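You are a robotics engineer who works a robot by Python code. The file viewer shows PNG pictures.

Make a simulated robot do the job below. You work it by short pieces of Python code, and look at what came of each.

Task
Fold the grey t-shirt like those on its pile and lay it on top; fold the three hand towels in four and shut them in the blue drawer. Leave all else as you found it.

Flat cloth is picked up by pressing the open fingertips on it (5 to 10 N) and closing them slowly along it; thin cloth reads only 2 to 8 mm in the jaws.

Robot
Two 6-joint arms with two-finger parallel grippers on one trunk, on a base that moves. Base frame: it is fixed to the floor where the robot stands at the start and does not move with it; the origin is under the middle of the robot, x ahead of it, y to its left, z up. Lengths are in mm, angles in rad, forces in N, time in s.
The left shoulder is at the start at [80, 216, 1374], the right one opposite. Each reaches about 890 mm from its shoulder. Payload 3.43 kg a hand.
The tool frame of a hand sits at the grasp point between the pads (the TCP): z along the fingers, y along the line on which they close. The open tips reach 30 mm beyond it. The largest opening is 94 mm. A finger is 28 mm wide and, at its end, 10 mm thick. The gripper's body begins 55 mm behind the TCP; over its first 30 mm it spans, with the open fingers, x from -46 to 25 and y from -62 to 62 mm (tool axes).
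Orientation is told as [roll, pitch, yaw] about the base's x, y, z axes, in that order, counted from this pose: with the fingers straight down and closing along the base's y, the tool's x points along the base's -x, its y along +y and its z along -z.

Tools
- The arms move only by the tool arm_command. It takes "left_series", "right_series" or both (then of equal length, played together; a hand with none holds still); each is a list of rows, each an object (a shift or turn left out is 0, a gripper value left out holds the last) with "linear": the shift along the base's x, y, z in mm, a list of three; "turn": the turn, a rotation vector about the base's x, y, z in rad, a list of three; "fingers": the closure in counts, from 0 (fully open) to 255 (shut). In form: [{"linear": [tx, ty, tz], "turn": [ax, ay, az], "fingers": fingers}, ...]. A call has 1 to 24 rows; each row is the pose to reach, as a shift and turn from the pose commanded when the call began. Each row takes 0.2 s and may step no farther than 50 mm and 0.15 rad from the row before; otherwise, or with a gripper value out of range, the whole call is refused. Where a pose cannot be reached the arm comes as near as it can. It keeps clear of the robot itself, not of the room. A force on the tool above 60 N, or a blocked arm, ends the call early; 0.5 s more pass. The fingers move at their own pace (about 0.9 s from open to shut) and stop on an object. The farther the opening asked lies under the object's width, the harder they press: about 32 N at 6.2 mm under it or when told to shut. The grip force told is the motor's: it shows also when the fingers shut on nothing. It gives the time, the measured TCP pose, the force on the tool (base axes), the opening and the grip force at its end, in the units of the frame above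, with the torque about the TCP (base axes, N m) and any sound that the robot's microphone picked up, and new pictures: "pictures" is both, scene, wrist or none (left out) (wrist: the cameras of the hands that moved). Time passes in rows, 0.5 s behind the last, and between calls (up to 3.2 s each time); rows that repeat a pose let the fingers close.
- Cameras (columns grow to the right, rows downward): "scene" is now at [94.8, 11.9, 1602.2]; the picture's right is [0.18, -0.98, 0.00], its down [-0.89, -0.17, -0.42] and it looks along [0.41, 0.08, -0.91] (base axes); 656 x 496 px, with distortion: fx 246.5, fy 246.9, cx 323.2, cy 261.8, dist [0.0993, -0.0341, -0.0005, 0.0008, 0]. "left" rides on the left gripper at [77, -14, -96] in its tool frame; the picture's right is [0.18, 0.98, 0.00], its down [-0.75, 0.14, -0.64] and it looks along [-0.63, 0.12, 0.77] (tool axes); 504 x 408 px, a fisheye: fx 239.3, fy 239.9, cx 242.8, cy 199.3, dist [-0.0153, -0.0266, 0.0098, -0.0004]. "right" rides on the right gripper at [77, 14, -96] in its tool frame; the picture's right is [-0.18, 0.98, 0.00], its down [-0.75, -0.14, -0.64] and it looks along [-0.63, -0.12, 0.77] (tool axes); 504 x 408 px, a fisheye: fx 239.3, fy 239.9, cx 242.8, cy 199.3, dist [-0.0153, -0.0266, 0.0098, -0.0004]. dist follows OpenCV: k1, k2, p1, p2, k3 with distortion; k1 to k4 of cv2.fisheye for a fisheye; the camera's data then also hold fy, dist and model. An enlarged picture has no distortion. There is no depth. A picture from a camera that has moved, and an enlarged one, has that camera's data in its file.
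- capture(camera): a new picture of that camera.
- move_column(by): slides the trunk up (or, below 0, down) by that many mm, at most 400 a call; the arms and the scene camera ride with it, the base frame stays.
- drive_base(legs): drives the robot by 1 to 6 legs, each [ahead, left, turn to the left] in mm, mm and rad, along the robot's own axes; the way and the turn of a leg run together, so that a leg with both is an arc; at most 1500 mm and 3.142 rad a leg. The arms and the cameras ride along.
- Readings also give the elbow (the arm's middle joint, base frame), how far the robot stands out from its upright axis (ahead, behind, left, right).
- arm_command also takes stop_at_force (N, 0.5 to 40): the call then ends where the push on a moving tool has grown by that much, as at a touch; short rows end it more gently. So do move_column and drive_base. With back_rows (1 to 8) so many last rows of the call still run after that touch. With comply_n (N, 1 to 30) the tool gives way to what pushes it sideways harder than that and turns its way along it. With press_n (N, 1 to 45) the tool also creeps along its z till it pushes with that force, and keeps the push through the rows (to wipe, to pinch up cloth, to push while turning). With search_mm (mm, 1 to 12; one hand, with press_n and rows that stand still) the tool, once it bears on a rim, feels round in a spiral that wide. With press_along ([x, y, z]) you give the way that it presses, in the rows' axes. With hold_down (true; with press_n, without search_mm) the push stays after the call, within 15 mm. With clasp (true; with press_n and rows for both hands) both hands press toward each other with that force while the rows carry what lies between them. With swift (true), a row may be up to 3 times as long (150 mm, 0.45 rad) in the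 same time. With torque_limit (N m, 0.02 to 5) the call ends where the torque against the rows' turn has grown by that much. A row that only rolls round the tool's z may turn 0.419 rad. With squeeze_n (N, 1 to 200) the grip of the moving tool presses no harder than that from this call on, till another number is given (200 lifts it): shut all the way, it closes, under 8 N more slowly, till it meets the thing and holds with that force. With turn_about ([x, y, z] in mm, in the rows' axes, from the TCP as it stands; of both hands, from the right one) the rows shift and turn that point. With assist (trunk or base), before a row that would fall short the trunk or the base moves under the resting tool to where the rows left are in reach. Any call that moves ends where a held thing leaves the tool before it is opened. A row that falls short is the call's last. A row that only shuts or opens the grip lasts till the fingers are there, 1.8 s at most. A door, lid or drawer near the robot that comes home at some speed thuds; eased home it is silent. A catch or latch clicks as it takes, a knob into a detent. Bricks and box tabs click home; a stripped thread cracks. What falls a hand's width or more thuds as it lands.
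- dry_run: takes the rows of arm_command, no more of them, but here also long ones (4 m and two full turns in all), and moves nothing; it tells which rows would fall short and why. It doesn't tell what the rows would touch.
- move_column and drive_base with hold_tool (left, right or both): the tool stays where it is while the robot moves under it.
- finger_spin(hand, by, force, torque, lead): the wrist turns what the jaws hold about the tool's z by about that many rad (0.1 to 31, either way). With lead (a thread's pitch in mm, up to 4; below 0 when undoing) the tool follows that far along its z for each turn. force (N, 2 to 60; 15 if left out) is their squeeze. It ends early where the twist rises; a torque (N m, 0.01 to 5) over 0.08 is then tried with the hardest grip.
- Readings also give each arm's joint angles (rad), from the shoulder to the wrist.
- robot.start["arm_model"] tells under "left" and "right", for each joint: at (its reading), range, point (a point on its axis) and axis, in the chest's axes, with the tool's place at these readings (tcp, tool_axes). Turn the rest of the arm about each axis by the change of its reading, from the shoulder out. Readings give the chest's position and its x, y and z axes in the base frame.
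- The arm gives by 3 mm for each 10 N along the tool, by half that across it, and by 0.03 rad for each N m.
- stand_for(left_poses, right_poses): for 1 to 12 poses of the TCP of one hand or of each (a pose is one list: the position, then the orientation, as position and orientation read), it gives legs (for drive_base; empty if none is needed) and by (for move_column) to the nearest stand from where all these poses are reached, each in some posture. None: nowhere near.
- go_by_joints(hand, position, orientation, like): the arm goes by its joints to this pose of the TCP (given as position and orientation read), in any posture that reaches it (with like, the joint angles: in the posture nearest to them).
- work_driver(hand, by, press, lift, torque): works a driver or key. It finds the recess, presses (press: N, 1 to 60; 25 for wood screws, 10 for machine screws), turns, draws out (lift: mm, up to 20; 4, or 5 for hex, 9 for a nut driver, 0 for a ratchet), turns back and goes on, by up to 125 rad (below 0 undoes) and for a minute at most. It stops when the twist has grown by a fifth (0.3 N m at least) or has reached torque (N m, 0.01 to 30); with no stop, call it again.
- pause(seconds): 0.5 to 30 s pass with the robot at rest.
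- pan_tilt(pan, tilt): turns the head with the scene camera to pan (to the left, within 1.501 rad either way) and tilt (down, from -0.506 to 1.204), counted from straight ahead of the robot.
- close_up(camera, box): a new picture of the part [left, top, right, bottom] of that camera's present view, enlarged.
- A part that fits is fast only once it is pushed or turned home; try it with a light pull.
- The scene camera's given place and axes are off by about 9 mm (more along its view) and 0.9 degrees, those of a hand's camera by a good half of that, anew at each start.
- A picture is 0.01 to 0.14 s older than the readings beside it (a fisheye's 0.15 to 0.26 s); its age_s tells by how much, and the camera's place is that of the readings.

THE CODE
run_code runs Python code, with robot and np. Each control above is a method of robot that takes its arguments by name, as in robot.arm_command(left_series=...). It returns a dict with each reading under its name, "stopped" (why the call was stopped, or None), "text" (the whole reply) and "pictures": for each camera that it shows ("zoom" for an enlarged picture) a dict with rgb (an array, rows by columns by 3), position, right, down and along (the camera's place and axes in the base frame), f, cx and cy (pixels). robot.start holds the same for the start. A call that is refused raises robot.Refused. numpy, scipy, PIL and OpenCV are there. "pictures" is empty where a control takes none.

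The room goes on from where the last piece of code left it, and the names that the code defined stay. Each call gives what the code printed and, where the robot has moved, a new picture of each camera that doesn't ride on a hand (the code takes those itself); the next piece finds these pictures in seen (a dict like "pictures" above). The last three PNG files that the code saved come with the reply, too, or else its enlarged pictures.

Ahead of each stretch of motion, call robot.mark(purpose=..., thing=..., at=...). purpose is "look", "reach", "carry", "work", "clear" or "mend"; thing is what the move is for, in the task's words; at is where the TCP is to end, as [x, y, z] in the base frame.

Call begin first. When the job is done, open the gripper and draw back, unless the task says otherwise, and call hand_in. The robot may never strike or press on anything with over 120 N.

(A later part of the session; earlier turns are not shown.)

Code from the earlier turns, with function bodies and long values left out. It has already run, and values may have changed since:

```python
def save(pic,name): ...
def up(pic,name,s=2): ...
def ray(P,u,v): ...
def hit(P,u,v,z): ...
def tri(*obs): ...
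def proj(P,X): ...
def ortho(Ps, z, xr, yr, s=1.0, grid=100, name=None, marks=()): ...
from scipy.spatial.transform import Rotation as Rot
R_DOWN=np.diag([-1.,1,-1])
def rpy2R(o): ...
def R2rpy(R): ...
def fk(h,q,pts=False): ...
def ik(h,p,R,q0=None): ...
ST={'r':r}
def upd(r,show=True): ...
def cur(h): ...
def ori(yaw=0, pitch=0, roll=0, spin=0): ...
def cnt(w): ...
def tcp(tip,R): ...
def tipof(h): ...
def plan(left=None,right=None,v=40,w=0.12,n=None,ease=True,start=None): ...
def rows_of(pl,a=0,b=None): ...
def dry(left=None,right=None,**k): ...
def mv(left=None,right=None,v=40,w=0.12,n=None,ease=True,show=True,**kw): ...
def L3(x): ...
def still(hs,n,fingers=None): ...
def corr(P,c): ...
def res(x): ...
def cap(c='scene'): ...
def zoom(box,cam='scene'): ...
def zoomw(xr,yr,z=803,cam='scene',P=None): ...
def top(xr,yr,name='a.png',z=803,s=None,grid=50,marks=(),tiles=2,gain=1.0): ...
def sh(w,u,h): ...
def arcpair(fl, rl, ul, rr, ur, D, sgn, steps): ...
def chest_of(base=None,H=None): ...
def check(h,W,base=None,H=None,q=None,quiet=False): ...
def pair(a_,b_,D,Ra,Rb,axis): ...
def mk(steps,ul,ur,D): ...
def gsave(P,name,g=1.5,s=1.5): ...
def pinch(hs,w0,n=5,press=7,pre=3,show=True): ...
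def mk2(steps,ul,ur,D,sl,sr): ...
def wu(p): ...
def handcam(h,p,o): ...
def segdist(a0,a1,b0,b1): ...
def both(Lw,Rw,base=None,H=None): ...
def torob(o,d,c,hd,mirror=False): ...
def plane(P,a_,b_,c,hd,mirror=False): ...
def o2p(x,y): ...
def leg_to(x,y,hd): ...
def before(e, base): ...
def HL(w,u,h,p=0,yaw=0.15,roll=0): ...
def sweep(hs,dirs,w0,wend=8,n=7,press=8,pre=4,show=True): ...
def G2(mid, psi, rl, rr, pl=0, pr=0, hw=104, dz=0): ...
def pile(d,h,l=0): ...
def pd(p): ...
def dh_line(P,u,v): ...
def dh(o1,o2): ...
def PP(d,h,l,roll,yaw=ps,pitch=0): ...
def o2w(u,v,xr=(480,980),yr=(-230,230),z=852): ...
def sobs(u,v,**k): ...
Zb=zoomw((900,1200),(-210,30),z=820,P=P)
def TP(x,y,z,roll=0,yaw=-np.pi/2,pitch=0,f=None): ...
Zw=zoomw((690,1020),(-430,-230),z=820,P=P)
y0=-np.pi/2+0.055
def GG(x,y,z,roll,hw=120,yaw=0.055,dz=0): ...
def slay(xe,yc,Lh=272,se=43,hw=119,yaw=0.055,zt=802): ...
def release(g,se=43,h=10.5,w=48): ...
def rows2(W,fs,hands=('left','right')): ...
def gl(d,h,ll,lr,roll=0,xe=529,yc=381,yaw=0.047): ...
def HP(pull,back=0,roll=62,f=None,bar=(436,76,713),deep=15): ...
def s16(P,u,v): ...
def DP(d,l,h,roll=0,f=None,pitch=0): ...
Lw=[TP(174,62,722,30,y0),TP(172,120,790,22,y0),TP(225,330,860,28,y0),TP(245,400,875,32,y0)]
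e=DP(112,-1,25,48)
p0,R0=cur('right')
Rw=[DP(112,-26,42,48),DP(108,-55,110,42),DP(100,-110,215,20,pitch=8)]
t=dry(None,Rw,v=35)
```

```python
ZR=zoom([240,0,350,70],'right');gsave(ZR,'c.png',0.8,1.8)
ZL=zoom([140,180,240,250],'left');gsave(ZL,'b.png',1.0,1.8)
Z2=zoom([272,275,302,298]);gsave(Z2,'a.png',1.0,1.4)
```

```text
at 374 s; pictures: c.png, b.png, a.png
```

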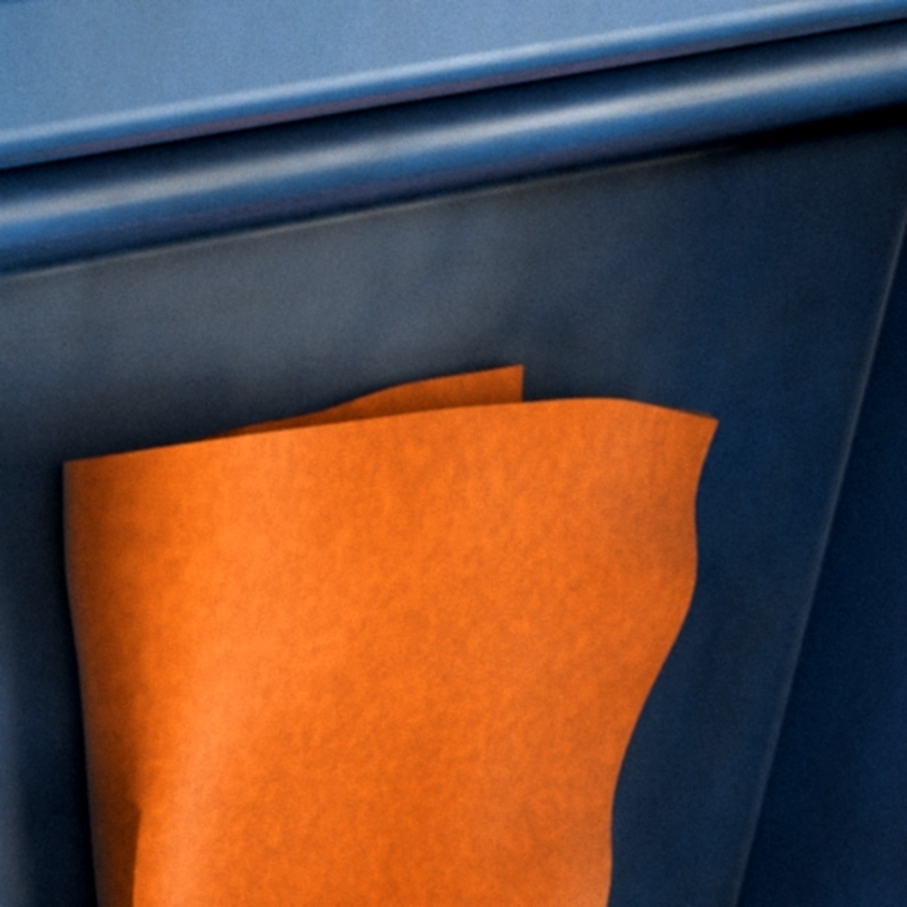

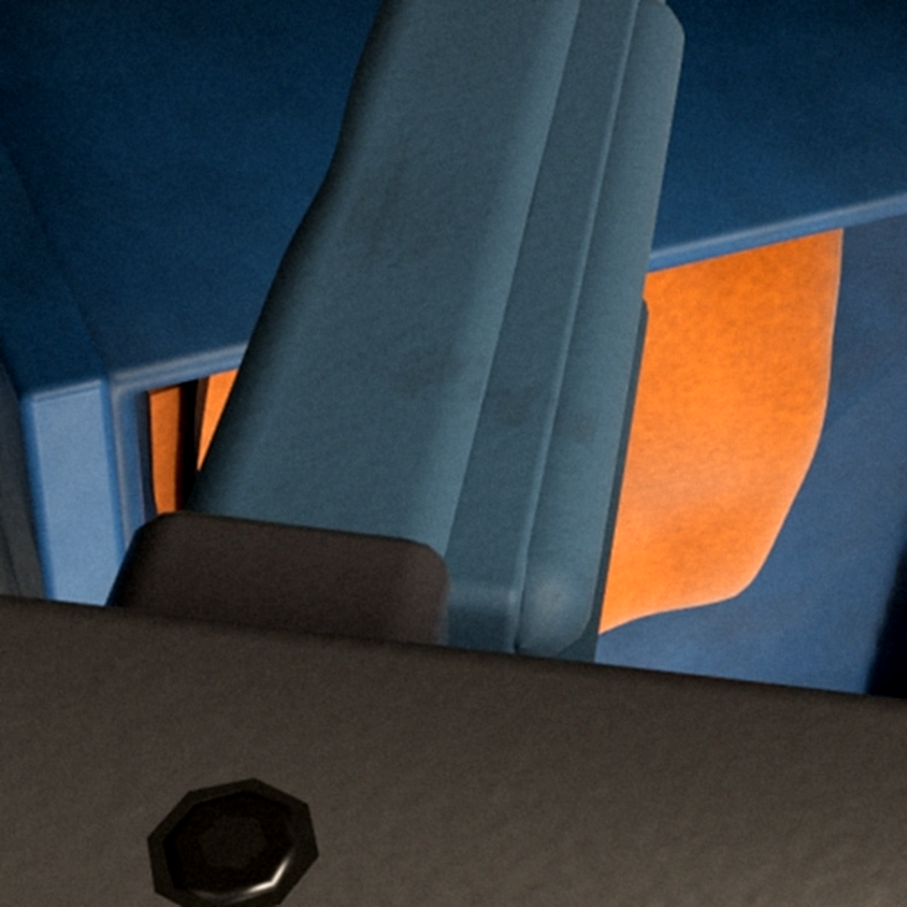

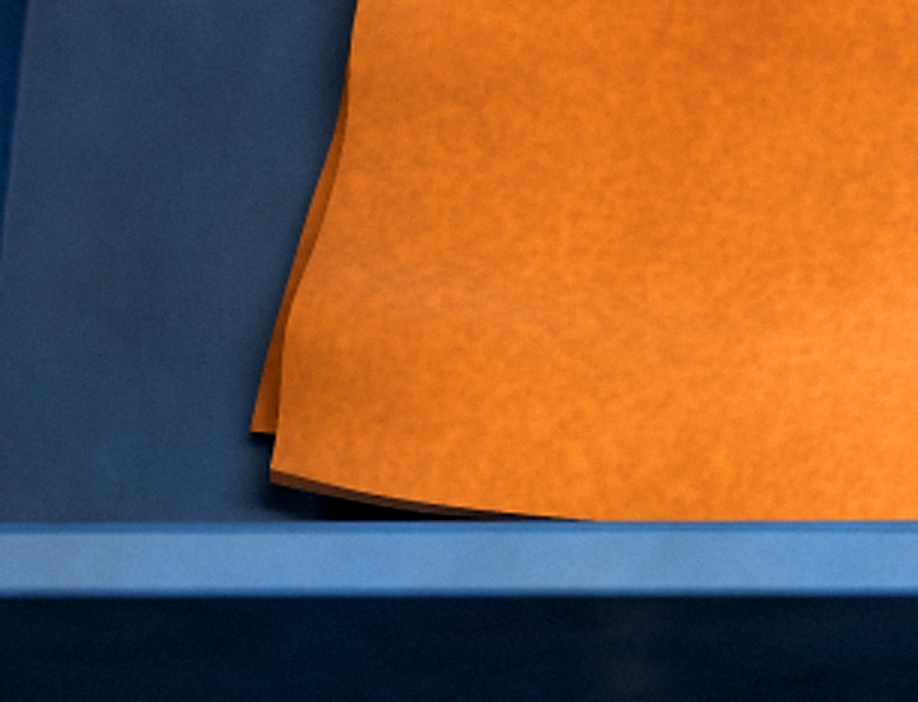

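```python
print('top corner',tri((ZR,718/1.8,421/1.8),(Z2,272/1.4,471/1.4)))
for z in (653,657,662): print(z,'bottom',hit(ZR,522/1.8,366/1.8,z).round(1),'third',hit(Z2,251/1.4,431/1.4,z).round(1))
for z in (660,668,676): print(z,'spine near',hit(ZR,64/1.8,463/1.8,z).round(1))
for z in (653,): print('bottom edge',[hit(ZR,u/1.8,v/1.8,z).round() for u,v in [(400,386),(300,415),(205,440)]],'left cam',[hit(ZL,u/1.8,v/1.8,z).round() for u,v in [(148,392),(152,510)]])
print('top edge',[hit(ZR,u/1.8,v/1.8,672).round() for u,v in [(600,399),(400,413),(205,440)]])
```

```text
top corner (array([272. , 201.5, 659.6]), [1.2, 1.2])
653 bottom [260.6 153.6 653. ] third [280.9 207.4 653. ]
657 bottom [260.5 150.7 657. ] third [279.4 206.6 657. ]
662 bottom [260.2 147.1 662. ] third [277.6 205.5 662. ]
660 spine near [265.5  46.6 660. ]
668 spine near [265.   43.4 668. ]
676 spine near [264.5  40.2 676. ]
bottom edge [array([261., 124., 653.]), array([264., 101., 653.]), array([265.,  80., 653.])] left cam [array([255., 159., 653.]), array([256., 122., 653.])]
top edge [array([266., 160., 672.]), array([264., 113., 672.]), array([264.,  71., 672.])]
at 374 s; pictures: none, as the robot has not moved
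```

```python
P=cap();Zw2=zoomw((690,1020),(-430,-230),z=820,P=P);gsave(Zw2,'a.png',0.8,1.5)
Zb2=zoomw((890,1200),(-210,30),z=820,P=P);gsave(Zb2,'b.png',1.1,1.5)
Zf=zoom([380,180,656,400]);gsave(Zf,'c.png',1.6,1.5)
```

```text
at 374 s; pictures: a.png, b.png, c.png
```

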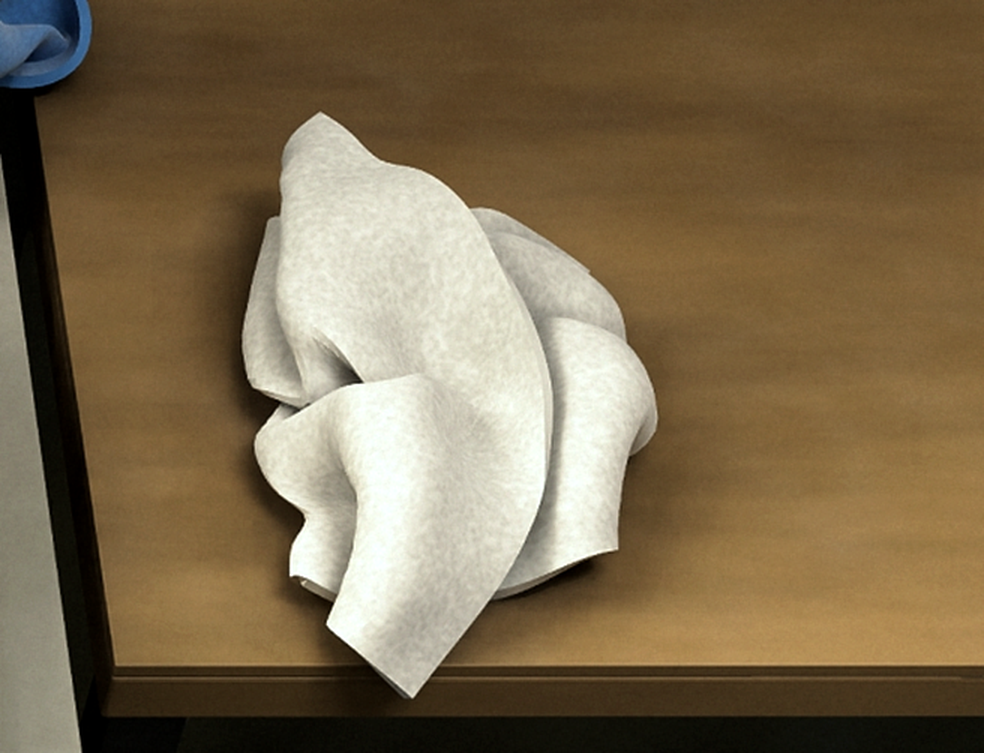

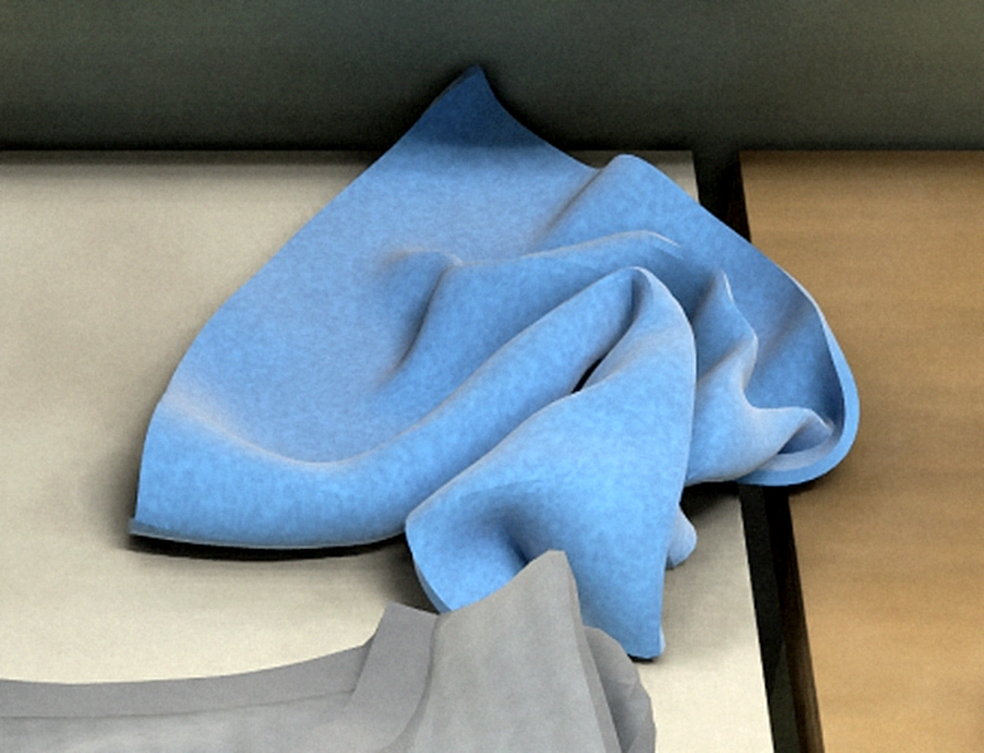

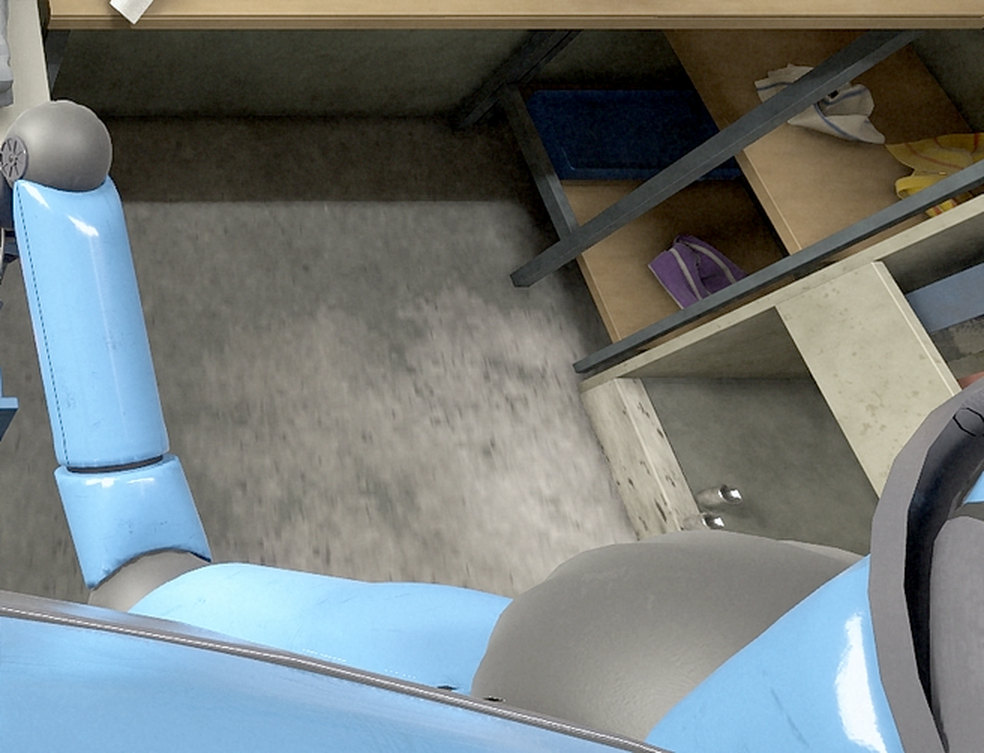

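```python
def s15(P,u,v): return (P,u/1.5,v/1.5)
for n,a,b in [('far',(303,115),(320,112)),('near',(452,688),(413,697)),('near fold',(370,618),(328,625)),('right corner',(632,548),(618,548)),('far edge pt',(380,168),(383,162)),('left low',(248,210),(268,218)),('left near',(330,572),(290,575))]:
    print(n,tri(s15(Zw,*a),s15(Zw2,*b)))
print('floor shelves',[hit(*s15(Zf,*q),0).round() for q in [(520,285),(578,372),(583,392),(635,540),(455,125)]])
print('bench edge',[hit(*s15(Zw2,*q),800).round() for q in [(116,666),(980,666),(40,100)]])
for n,a,b in [('blue wall',(535,76),(477,67)),('blue left',(178,566),(132,533)),('blue near',(695,712),(658,657))]:
    print(n,tri(s16(Zb,*a),s15(Zb2,*b)))
```

```text
far (array([ 945.7, -278.7,  845.4]), [0.0, 0.0])
near (array([ 710.9, -301.9,  799.9]), [0.2, 0.2])
near fold (array([ 734.1, -273.1,  808.3]), [0.3, 0.3])
right corner (array([ 764.2, -371.2,  817.7]), [0.4, 0.4])
far edge pt (array([ 912.7, -296.6,  851.5]), [0.4, 0.4])
left low (array([ 916.7, -263.1,  822.7]), [0.6, 0.6])
left near (array([ 750.4, -259.9,  813.6]), [0.2, 0.2])
floor shelves [array([  814., -1338.,     0.]), array([  625., -1393.,     0.]), array([  583., -1389.,     0.]), array([  303., -1388.,     0.]), array([ 1221., -1314.,     0.])]
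bench edge [array([ 720., -202.,  800.]), array([ 735., -496.,  800.]), array([1008., -190.,  800.])]
blue wall (array([1182. ,  -86.9,  826.7]), [0.3, 0.3])
blue left (array([973.2,  18.6, 806.4]), [0.5, 0.5])
blue near (array([ 930.3, -143.5,  802.5]), [0.2, 0.2])
at 374 s; pictures: none, as the robot has not moved
```

```python
def FG(p,beta,roll,alpha=0,f=None):
    # fingertips at p; fingers tilted by roll (deg) toward azimuth beta, then turned by alpha (deg, to the right) about the closing axis
    R=(Rot.from_rotvec([0,0,beta-np.pi/2])*Rot.from_rotvec([np.radians(roll),0,0])*Rot.from_rotvec([0,-np.radians(alpha),0])).as_matrix()@R_DOWN
    return (tcp(p,R),R)+(() if f is None else (cnt(f),))
B1=(350,-560,0.5)
both([FG([650,-320,900],0.3,50),FG([745,-298,800],0.3,55),FG([720,-302,803],0.3,55)],[FG([985,-400,920],2.0,55),FG([945,-310,860],2.0,62),FG([924,-272,845],2.0,62)],base=B1,H=1354)
robot.mark(purpose='reach',thing='white hand towel, two corners',at=[940,-400,950])
Lw=[before(FG([640,-310,915],0.35,48,f=40),B1)];Rw=[before(FG([900,-420,935],1.95,48,f=32),B1)]
print(Lw[0][0],Rw[0][0])
t=dry(Lw,Rw,v=45)
```

```text
err 0.0 0.0 [-0.75 -0.53  2.31 -0.48 -1.03 -0.94] [ 0.25  0.62  0.99  0.96 -1.74 -0.08] gap 376 elb z 1023 1080
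err 0.0 0.0 [-0.59 -0.29  1.78 -0.55 -0.64 -0.89] [ 0.1   0.68  0.61  1.09 -1.47 -0.27] gap 314 elb z 996 1095
err 0.0 0.0 [-0.62 -0.36  1.84 -0.58 -0.65 -0.84] [ 0.03  0.71  0.49  1.12 -1.36 -0.31] gap 310 elb z 1002 1103
[194.963 107.223 935.074] [ 403.96  -127.51   955.074]
9 rows: left hand would fall short: row 2, 3, 4, 5, 6, 7, 8, 9 (row 2: the arm would meet the robot's body; short by 20.0 mm and 0.017 rad; another posture of the arm reaches the last pose; with assist the robot looks for a place from which the rows are in reach)
at 374 s; pictures: scene
```

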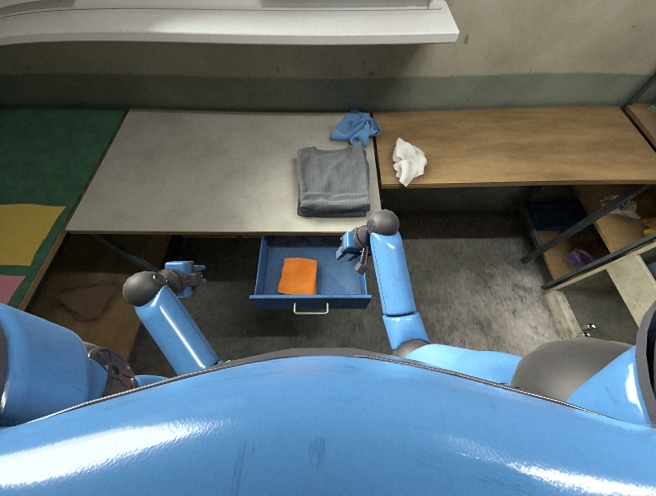

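```python
Lt=[FG([690,-312,850],0.3,52),FG([720,-302,803],0.3,55)];Rt=[FG([960,-345,880],1.95,60),FG([924,-272,845],1.95,62)]
for B in [(350,-560,0.5),(330,-560,0.7),(330,-540,0.6),(300,-520,0.6),(350,-600,0.75)]:
    for H in (1354,1310):
        print(B,H);both(Lt,Rt,base=B,H=H)
```

```text
(350, -560, 0.5) 1354
err 0.0 0.0 [-0.67 -0.44  2.08 -0.5  -0.85 -0.92] [ 0.17  0.58  0.87  1.05 -1.55 -0.13] gap 356 elb z 1010 1072
err 0.0 0.0 [-0.62 -0.36  1.84 -0.58 -0.65 -0.84] [ 0.02  0.63  0.64  1.12 -1.35 -0.22] gap 306 elb z 1002 1084
(350, -560, 0.5) 1310
err 0.0 0.0 [-0.67 -0.43  2.21 -0.45 -0.98 -1.  ] [ 0.17  0.56  1.05  1.05 -1.63  0.01] gap 340 elb z 966 1022
err 0.0 0.0 [-0.62 -0.37  1.99 -0.5  -0.77 -0.94] [ 0.02  0.56  0.91  1.09 -1.44 -0.04] gap 306 elb z 959 1024
(330, -560, 0.7) 1354
err 0.0 0.0 [-0.79 -0.26  1.95 -0.4  -0.86 -1.05] [ 0.43  0.51  0.99  1.04 -1.63 -0.12] gap 332 elb z 995 1057
err 0.0 0.0 [-0.75 -0.19  1.71 -0.49 -0.65 -0.96] [ 0.28  0.52  0.84  1.1  -1.44 -0.17] gap 306 elb z 991 1058
(330, -560, 0.7) 1310
err 0.0 0.0 [-0.79 -0.25  2.08 -0.36 -0.99 -1.12] [ 0.43  0.5   1.16  1.05 -1.71  0.01] gap 318 elb z 950 1009
err 0.0 0.0 [-0.75 -0.2   1.85 -0.42 -0.77 -1.05] [ 0.28  0.48  1.05  1.08 -1.52 -0.02] gap 297 elb z 948 1005
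(330, -540, 0.6) 1354
err 0.0 0.0 [-0.81 -0.31  1.99 -0.51 -0.9  -0.91] [ 0.34  0.56  0.91  1.04 -1.62 -0.15] gap 334 elb z 998 1067
err 0.0 0.0 [-0.76 -0.24  1.75 -0.6  -0.7  -0.81] [ 0.19  0.57  0.75  1.1  -1.43 -0.21] gap 306 elb z 993 1070
(330, -540, 0.6) 1310
err 0.0 0.0 [-0.81 -0.3   2.12 -0.46 -1.02 -0.99] [ 0.34  0.54  1.09  1.05 -1.7  -0.01] gap 318 elb z 953 1018
err 0.0 0.0 [-0.76 -0.25  1.9  -0.52 -0.81 -0.92] [ 0.19  0.52  0.98  1.08 -1.51 -0.05] gap 297 elb z 950 1014
(300, -520, 0.6) 1354
err 0.0 0.0 [-0.85 -0.22  1.91 -0.54 -0.94 -0.87] [ 0.39  0.68  0.7   1.03 -1.61 -0.25] gap 334 elb z 992 1095
err 0.0 0.0 [-0.81 -0.15  1.67 -0.64 -0.73 -0.76] [ 0.25  0.7   0.51  1.1  -1.43 -0.33] gap 306 elb z 990 1101
(300, -520, 0.6) 1310
err 0.0 0.0 [-0.85 -0.21  2.04 -0.49 -1.06 -0.95] [ 0.39  0.63  0.93  1.04 -1.71 -0.1 ] gap 310 elb z 948 1039
err 0.0 0.0 [-0.81 -0.16  1.82 -0.56 -0.85 -0.87] [ 0.25  0.6   0.84  1.08 -1.53 -0.13] gap 289 elb z 947 1033
(350, -600, 0.75) 1354
err 0.0 0.0 [-0.67 -0.29  1.97 -0.24 -0.8  -1.27] [ 0.41  0.46  1.08  1.05 -1.59 -0.05] gap 349 elb z 996 1045
err 0.0 0.0 [-0.65 -0.21  1.72 -0.29 -0.58 -1.21] [ 0.26  0.48  0.91  1.1  -1.39 -0.11] gap 306 elb z 992 1050
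(350, -600, 0.75) 1310
err 0.0 0.0 [-0.67 -0.28  2.1  -0.21 -0.94 -1.31] [ 0.41  0.44  1.24  1.05 -1.66  0.08] gap 337 elb z 952 999
err 0.0 0.0 [-0.65 -0.22  1.87 -0.24 -0.72 -1.27] [ 0.26  0.44  1.11  1.08 -1.46  0.04] gap 306 elb z 949 999
at 374 s; pictures: none, as the robot has not moved
```

```python
B1=(330,-570,0.72)
Lw=[TP(300,280,925,42,y0-0.1,f=40),before(FG([690,-310,925],0.45,48),B1)];Rw=[before(FG([880,-420,935],2.1,40,f=32),B1),before(FG([900,-420,935],2.0,48),B1)]
print(Lw[-1][0],Rw[-1][0])
t=dry(Lw,Rw,v=45)
if 'every row' in t:
    mv(Lw,Rw,v=45)
    PL=cap('left');PR=cap('right')
    ortho([PL],0,(-1000,900),(-1500,400),0.5,200,'b.png');gsave(PL,'c.png',1.2,1.6)
```

```text
[270.192  -8.199 945.074] [ 385.11  -250.318  955.074]
15 rows: right hand would fall short: row 5, 6, 7 (row 5: joint 5 at its end (1 is at the shoulder); short by 11.0 mm and 0.017 rad; another posture of the arm reaches the last pose; with assist the robot looks for a place from which the rows are in reach)
at 374 s; pictures: scene
```

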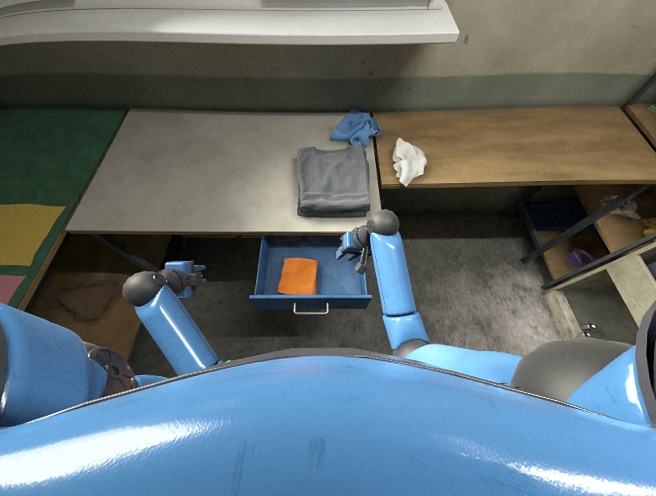

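```python
Rw=[before(FG([850,-380,905],1.95,38,f=32),B1),before(FG([905,-415,925],1.92,50),B1)]
t=dry(Lw,Rw,v=45)
if 'every row' in t:
    mv(Lw,Rw,v=45)
    PL=cap('left');PR=cap('right')
    ortho([PL],0,(-1000,900),(-1500,400),0.5,200,'b.png');gsave(PL,'c.png',1.2,1.6)
```

```text
12 rows: every row is in reach
t=376.9 stop=None base=[-150.0, 1.2, 0.059] chest=[-151.7, 2.5, 1354.3]
 left: p=[270.7, -8.2, 944.7] o=[0.841, 0.0, -1.786] F=[0.9, 3.3, 0.6] w=39.9 g=0.2 q=[-0.822, -0.161, 0.0, 2.136, -0.426, -1.244, -1.037]
 right: p=[390.3, -249.8, 943.5] o=[0.873, 0.0, -0.311] F=[-1.1, -0.4, -0.2] w=32.7 g=0.1 q=[0.497, 0.267, 0.0, 1.611, 0.916, -1.866, 0.157]
 left joints allow a turn about the tool's z of: [1.92, -4.014]
 right joints allow a turn about the tool's z of: [2.793, -3.142]
at 377 s; pictures: scene, b.png, c.png
```

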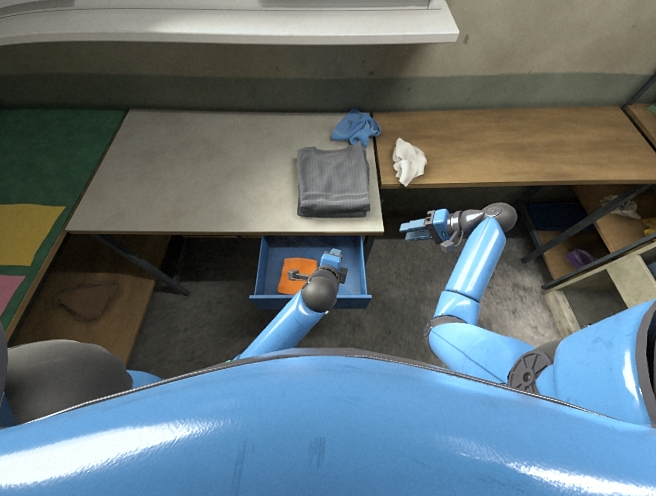

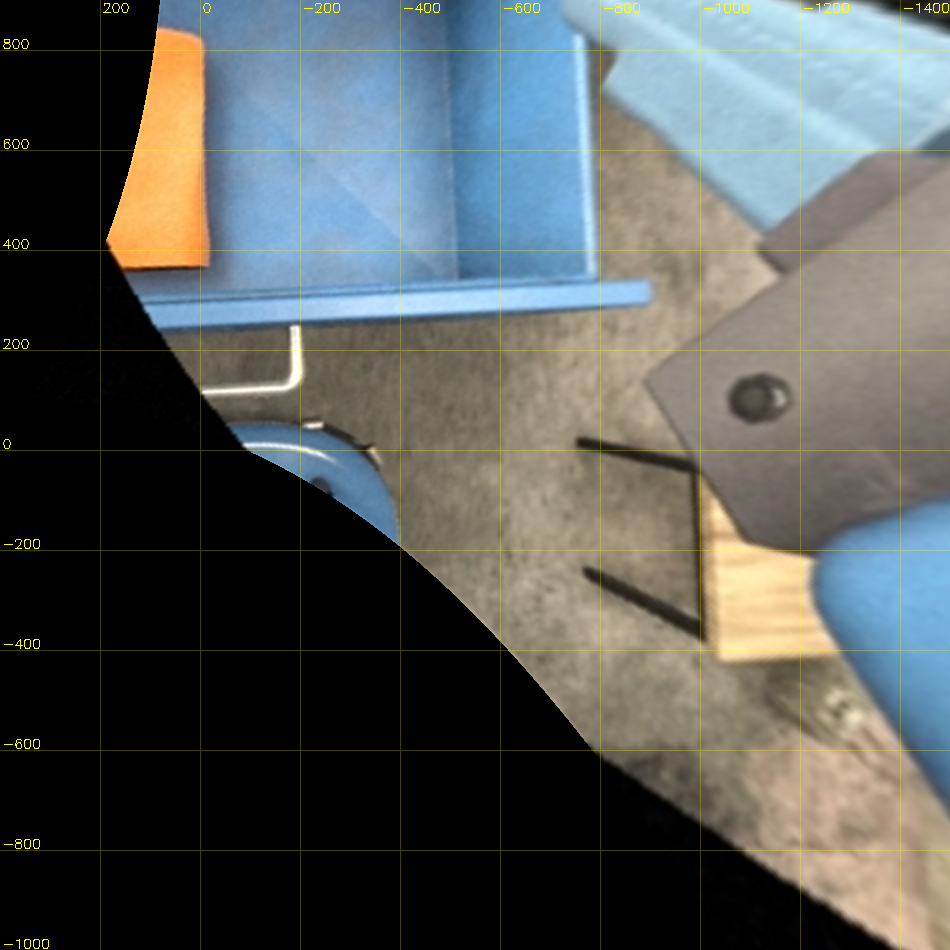

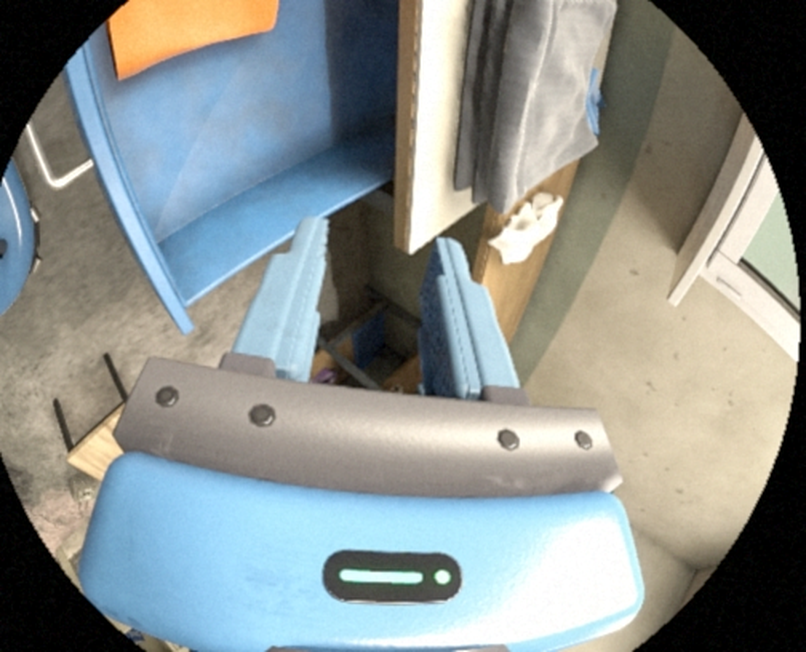

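```python
def dryat(B,Lw=None,Rw=None,**k):
    return dry([before(e,B) for e in Lw] if Lw else None,[before(e,B) for e in Rw] if Rw else None,**k)
for C1 in [(490,-580,1.0),(490,-600,1.15),(480,-640,1.1)]:
    Lt=[FG([700,-310,900],0.3,45),FG([720,-304,840],0.15,50),FG([735,-300,800],0.15,52),FG([712,-303,803],0.15,52),FG([720,-330,950],0.5,45)]
    Rt=[FG([960,-400,930],2.0,50),FG([960,-345,880],2.0,60),FG([924,-272,845],2.0,62),FG([924,-272,845],2.0,62),FG([905,-400,950],1.6,48)]
    print(C1);dryat(C1,Lt,Rt,v=60,w=0.14);both(Lt,Rt,base=C1)
```

```text
(490, -580, 1.0)
17 rows: right hand would fall short: row 15, 16, 17 (row 15: the arm would meet the robot's body; short by 5.0 mm and 0.017 rad; no clear posture reaches the last pose from here; it does with the base 0.0 mm ahead and 100.0 to the left; it does with the tool turned by [-0.157, 0.209, 0.0] rad about the base axes; with assist the robot looks for a place from which the rows are in reach)
err 0.0 0.0 [-0.81 -0.44  2.3  -0.08 -1.08 -1.46] [ 0.8  -0.05  2.02  0.96 -1.99  0.18] gap 312 elb z 1011 991
err 0.0 0.0 [-0.67 -0.43  2.06  0.2  -0.77 -1.83] [ 0.71 -0.03  1.74  1.06 -1.76  0.05] gap 332 elb z 1010 991
err 0.0 0.0 [-0.67 -0.39  1.88  0.25 -0.61 -1.89] [ 0.48 -0.04  1.61  1.08 -1.49  0.05] gap 296 elb z 1005 991
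err 0.0 0.0 [-0.65 -0.45  1.93  0.29 -0.61 -1.93] [ 0.48 -0.04  1.61  1.08 -1.49  0.05] gap 318 elb z 1012 991
err 0.0 0.0 [-1.06 -0.31  2.37 -0.39 -1.38 -1.07] [ 0.73 -0.38  2.39  0.81 -1.7   0.49] gap 250 elb z 998 1004
(490, -600, 1.15)
18 rows: right hand would fall short: row 3, 4, 5, 6, 7, 16, 17, 18 (row 3: joint 5 at its end (1 is at the shoulder); short by 9.0 mm and 0.0 rad; no clear posture reaches the last pose from here; it does with the base 0.0 mm ahead and 100.0 to the left; with assist the robot looks for a place from which the rows are in reach)
err 0.0 3.3 [-0.79 -0.33  2.23  0.04 -1.11 -1.63] [ 0.99 -0.07  2.04  0.96 -2.01  0.16] gap 299 elb z 1000 990
err 0.0 0.0 [-0.69 -0.32  1.98  0.32 -0.84 -2.  ] [ 0.89 -0.06  1.76  1.06 -1.79  0.03] gap 321 elb z 999 991
err 0.0 0.0 [-0.69 -0.28  1.8   0.39 -0.68 -2.07] [ 0.66 -0.07  1.65  1.08 -1.52  0.03] gap 296 elb z 996 990
err 0.0 0.0 [-0.66 -0.34  1.86  0.43 -0.69 -2.12] [ 0.66 -0.07  1.65  1.08 -1.52  0.03] gap 318 elb z 1000 990
err 0.0 0.0 [-1.03 -0.23  2.31 -0.27 -1.34 -1.23] [ 0.94 -0.4   2.41  0.83 -1.73  0.44] gap 233 elb z 993 1007
(480, -640, 1.1)
18 rows: right hand would fall short: row 17, 18 (row 17: the arm would meet the robot's body; short by 7.0 mm and 0.017 rad; the last pose is in reach with the trunk moved by -50.0 mm; with assist the robot looks for a place from which the rows are in reach)
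err 0.0 0.0 [-0.62 -0.29  2.19  0.14 -1.13 -1.75] [ 0.79 -0.    1.97  0.94 -1.91  0.24] gap 344 elb z 997 992
err 0.0 0.0 [-0.53 -0.27  1.94  0.42 -0.89 -2.12] [ 0.71  0.02  1.68  1.05 -1.67  0.09] gap 356 elb z 995 993
err 0.0 0.0 [-0.54 -0.23  1.76  0.49 -0.73 -2.21] [ 0.5   0.03  1.54  1.08 -1.42  0.08] gap 296 elb z 993 993
err 0.0 0.0 [-0.5  -0.29  1.82  0.53 -0.75 -2.26] [ 0.5   0.03  1.54  1.08 -1.42  0.08] gap 318 elb z 997 993
err 0.0 0.0 [-0.86 -0.2   2.29 -0.19 -1.32 -1.34] [ 0.67 -0.32  2.35  0.75 -1.61  0.6 ] gap 265 elb z 992 999
at 377 s; pictures: scene
```

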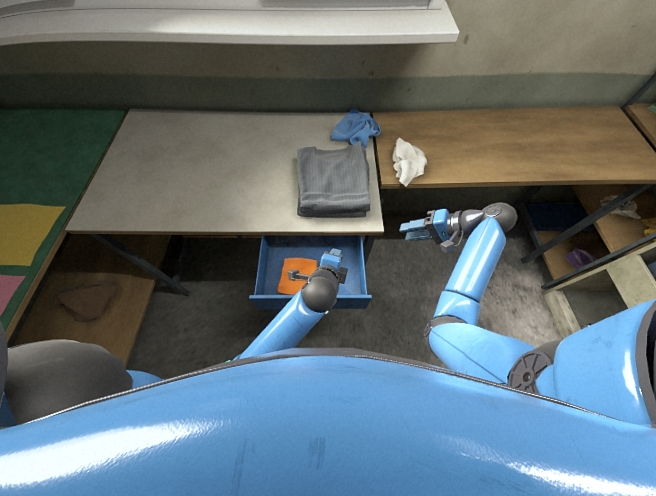

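```python
C1=(490,-580,1.0)
Lw=[before(FG([700,-305,915],0.3,45),C1)];Rw=[before(FG([950,-375,912],1.95,52),C1)]
def legs_via(pts):
    c=np.array(ST['r']['chest position'][:2]);h0=ST['r']['robot x, y, heading'][2];out=[]
    for x,y,hd in pts:
        dth=hd-h0;d=np.array([x,y])-c;a_=-h0-dth/2;k=np.sinc(dth/2/np.pi)
        v=np.array([[np.cos(a_),-np.sin(a_)],[np.sin(a_),np.cos(a_)]])@d/k
        out.append([float(round(v[0],1)),float(round(v[1],1)),float(round(dth,4))]);c=np.array([x,y]);h0=hd
    return out
t=dry(Lw,Rw,v=45)
if 'every row' in t:
    mv(Lw,Rw,v=45,show=False)
    upd(robot.drive_base(legs=legs_via([(-15,-345,0.059),(200,-400,0.059),(490,-580,0.12)])))
    PL=cap('left');PR=cap('right');gsave(PL,'b.png',1.2,1.4);gsave(PR,'c.png',1.2,1.4);print(ST['r']['stands out'])
```

```text
6 rows: every row is in reach
t=385.2 stop=None base=[490.6, -583.2, 0.116] chest=[486.8, -582.4, 1354.4]
 left: p=[816.1, -559.1, 936.8] o=[0.785, 0.0, -2.152] F=[-0.2, 2.8, 0.9] w=39.9 g=0.0 q=[-0.778, -0.431, 0.0, 2.344, -0.068, -1.131, -1.482]
 right: p=[926.0, -828.7, 931.5] o=[0.906, 0.0, -0.504] F=[1.1, -0.5, -1.8] w=32.7 g=0.1 q=[0.726, -0.094, 0.0, 1.993, 0.953, -1.855, 0.201]
[440.0, 390.0, 380.0, 490.0]
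at 385 s; pictures: scene, b.png, c.png
```

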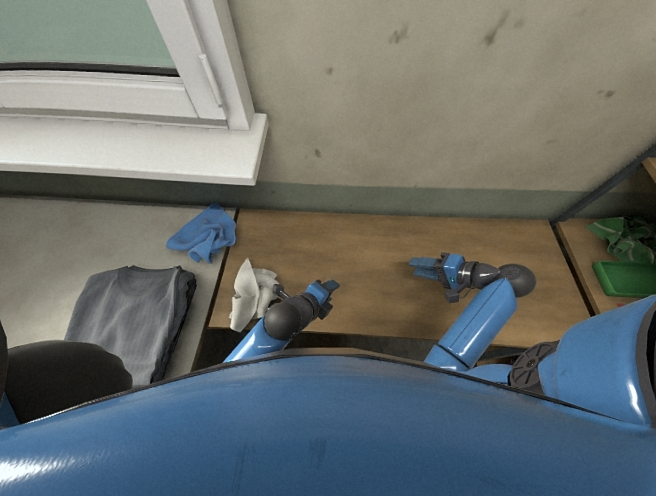

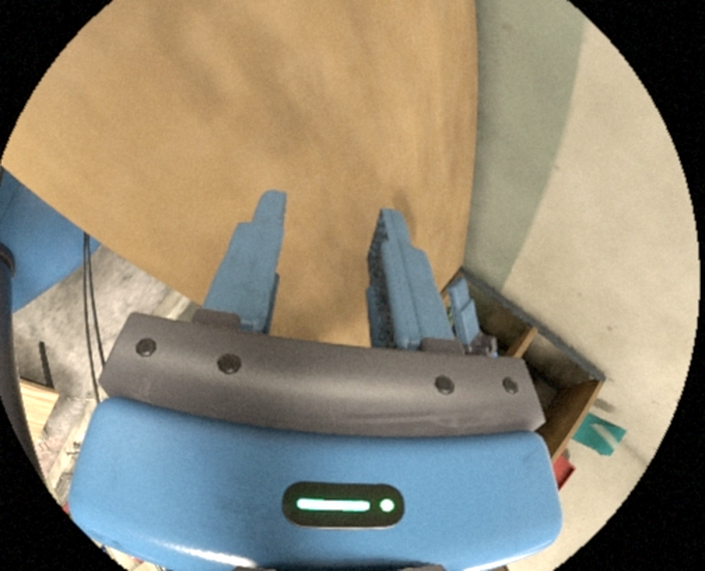

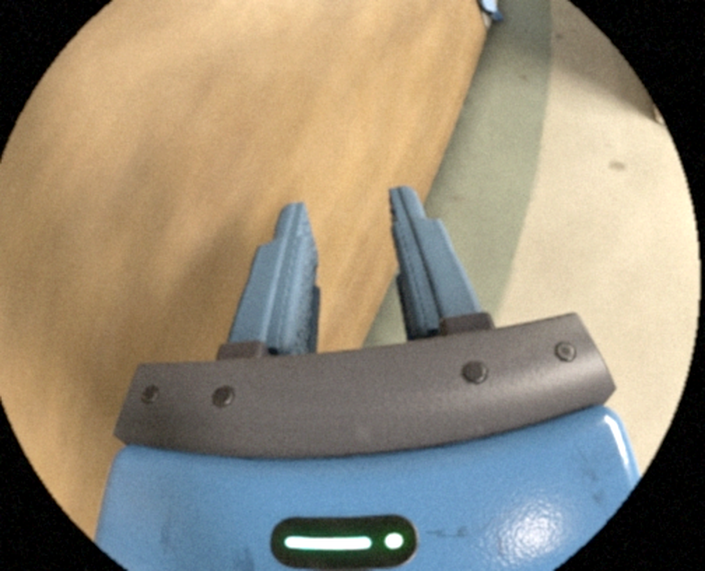

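```python
P=cap();Zw3=zoomw((690,980),(-420,-230),z=825,P=P);gsave(Zw3,'a.png',0.8,1.5)
Zb3=zoomw((890,1200),(-210,30),z=820,P=P);gsave(Zb3,'b.png',1.1,1.5)
print(hit(*s16(cap('left'),0,0),0) if False else '')
PL=cap('left');print('stool leg',hit(PL,41/1.4,343/1.4,0).round(),'seat corner',[hit(PL,58/1.4,392/1.4,z).round() for z in (220,240)])
print('bench far edge',[hit(P,u,v,800).round() for u,v in [(240,209),(400,215),(548,221)]],'front',[hit(P,u,v,800).round() for u,v in [(210,327),(400,337),(590,346)]])
```

```text
stool leg [   30. -1022.     0.] seat corner [array([   26., -1056.,   220.]), array([   45., -1040.,   240.])]
bench far edge [array([1179., -178.,  800.]), array([1218., -810.,  800.]), array([ 1238., -1341.,   800.])] front [array([ 718., -207.,  800.]), array([ 749., -793.,  800.]), array([  791., -1328.,   800.])]
at 385 s; pictures: a.png, b.png
```

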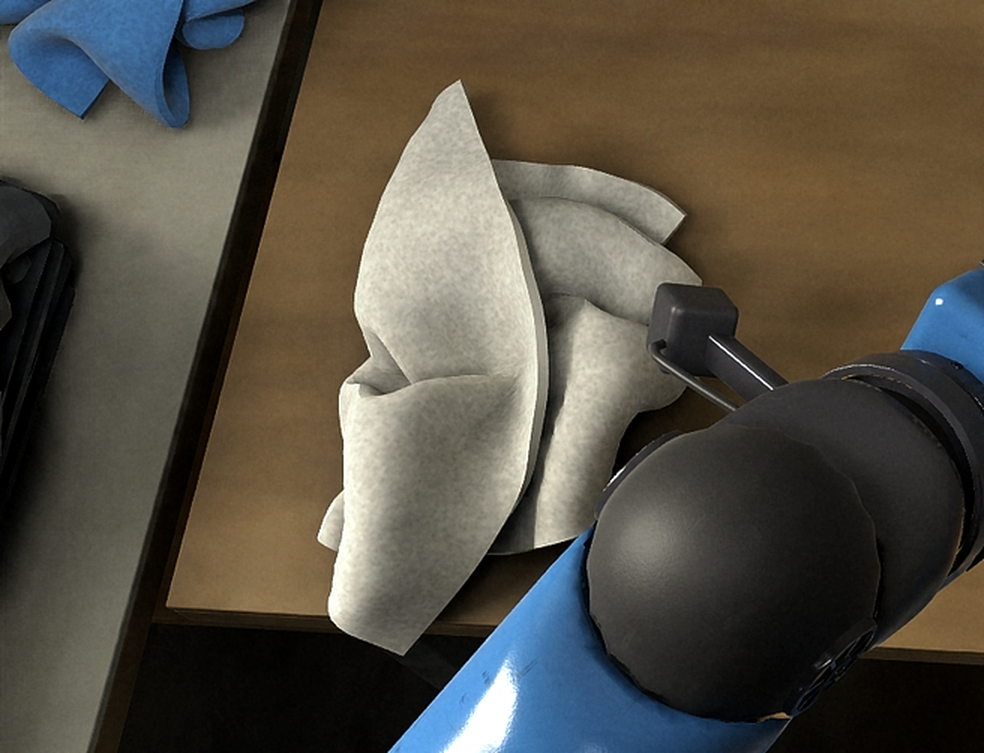

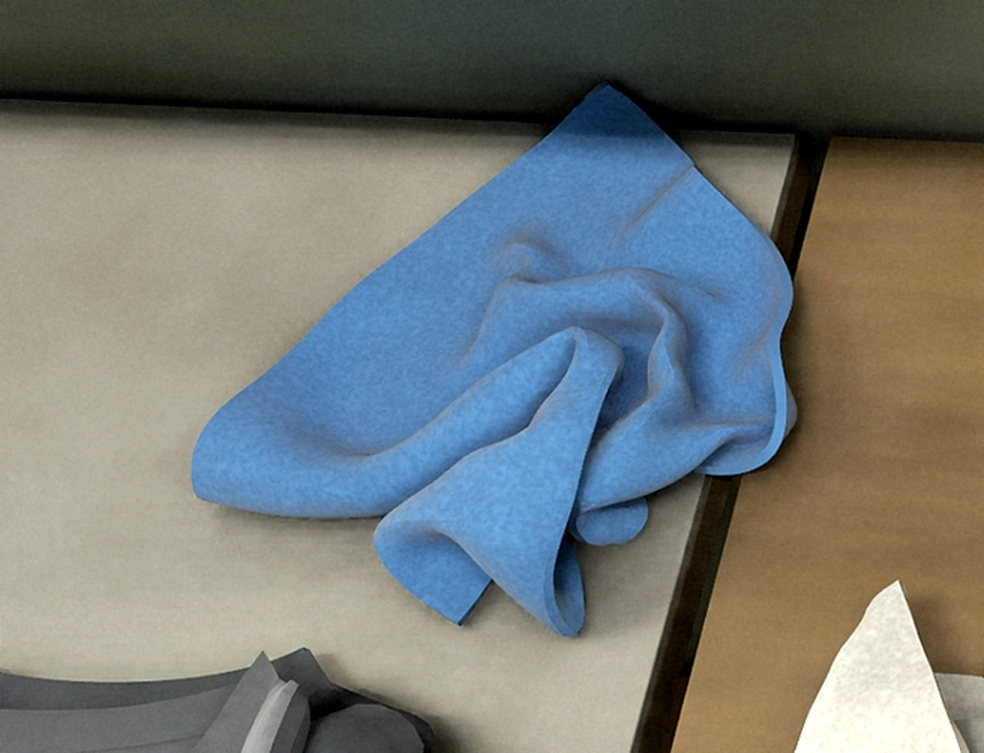

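```python
upd(robot.drive_base(legs=[[0,0,round(1.0-ST['r']['robot x, y, heading'][2],3)]]))
P=cap();PL=cap('left');PR=cap('right');gsave(PL,'b.png',0.9,1.6);gsave(PR,'c.png',0.9,1.6)
Zw4=zoomw((690,980),(-420,-230),z=825,P=P);gsave(Zw4,'a.png',0.8,1.5)
print(tri(s15(Zw,303,115),s15(Zw2,320,112),s15(Zw3,460,80)),tri(s15(Zw,452,688),s15(Zw2,413,697),s15(Zw3,403,655)))
```

```text
t=387.8 stop=None base=[486.0, -581.4, 0.994] chest=[488.2, -583.3, 1354.3]
 left: p=[678.6, -314.3, 936.4] o=[0.785, 0.0, -1.269] F=[-2.9, 0.3, 0.8] w=39.9 g=0.1 q=[-0.778, -0.431, 0.0, 2.344, -0.066, -1.131, -1.482]
 right: p=[956.8, -400.4, 930.7] o=[0.906, 0.002, 0.379] F=[-0.3, 0.5, -0.3] w=32.7 g=0.1 q=[0.726, -0.094, 0.0, 1.993, 0.953, -1.855, 0.201]
(array([ 946., -279.,  845.]), [0.1, 0.3, 0.4]) (array([ 710.5, -301.9,  800.1]), [0.4, 0.2, 0.5])
at 388 s; pictures: scene, b.png, c.png, a.png
```

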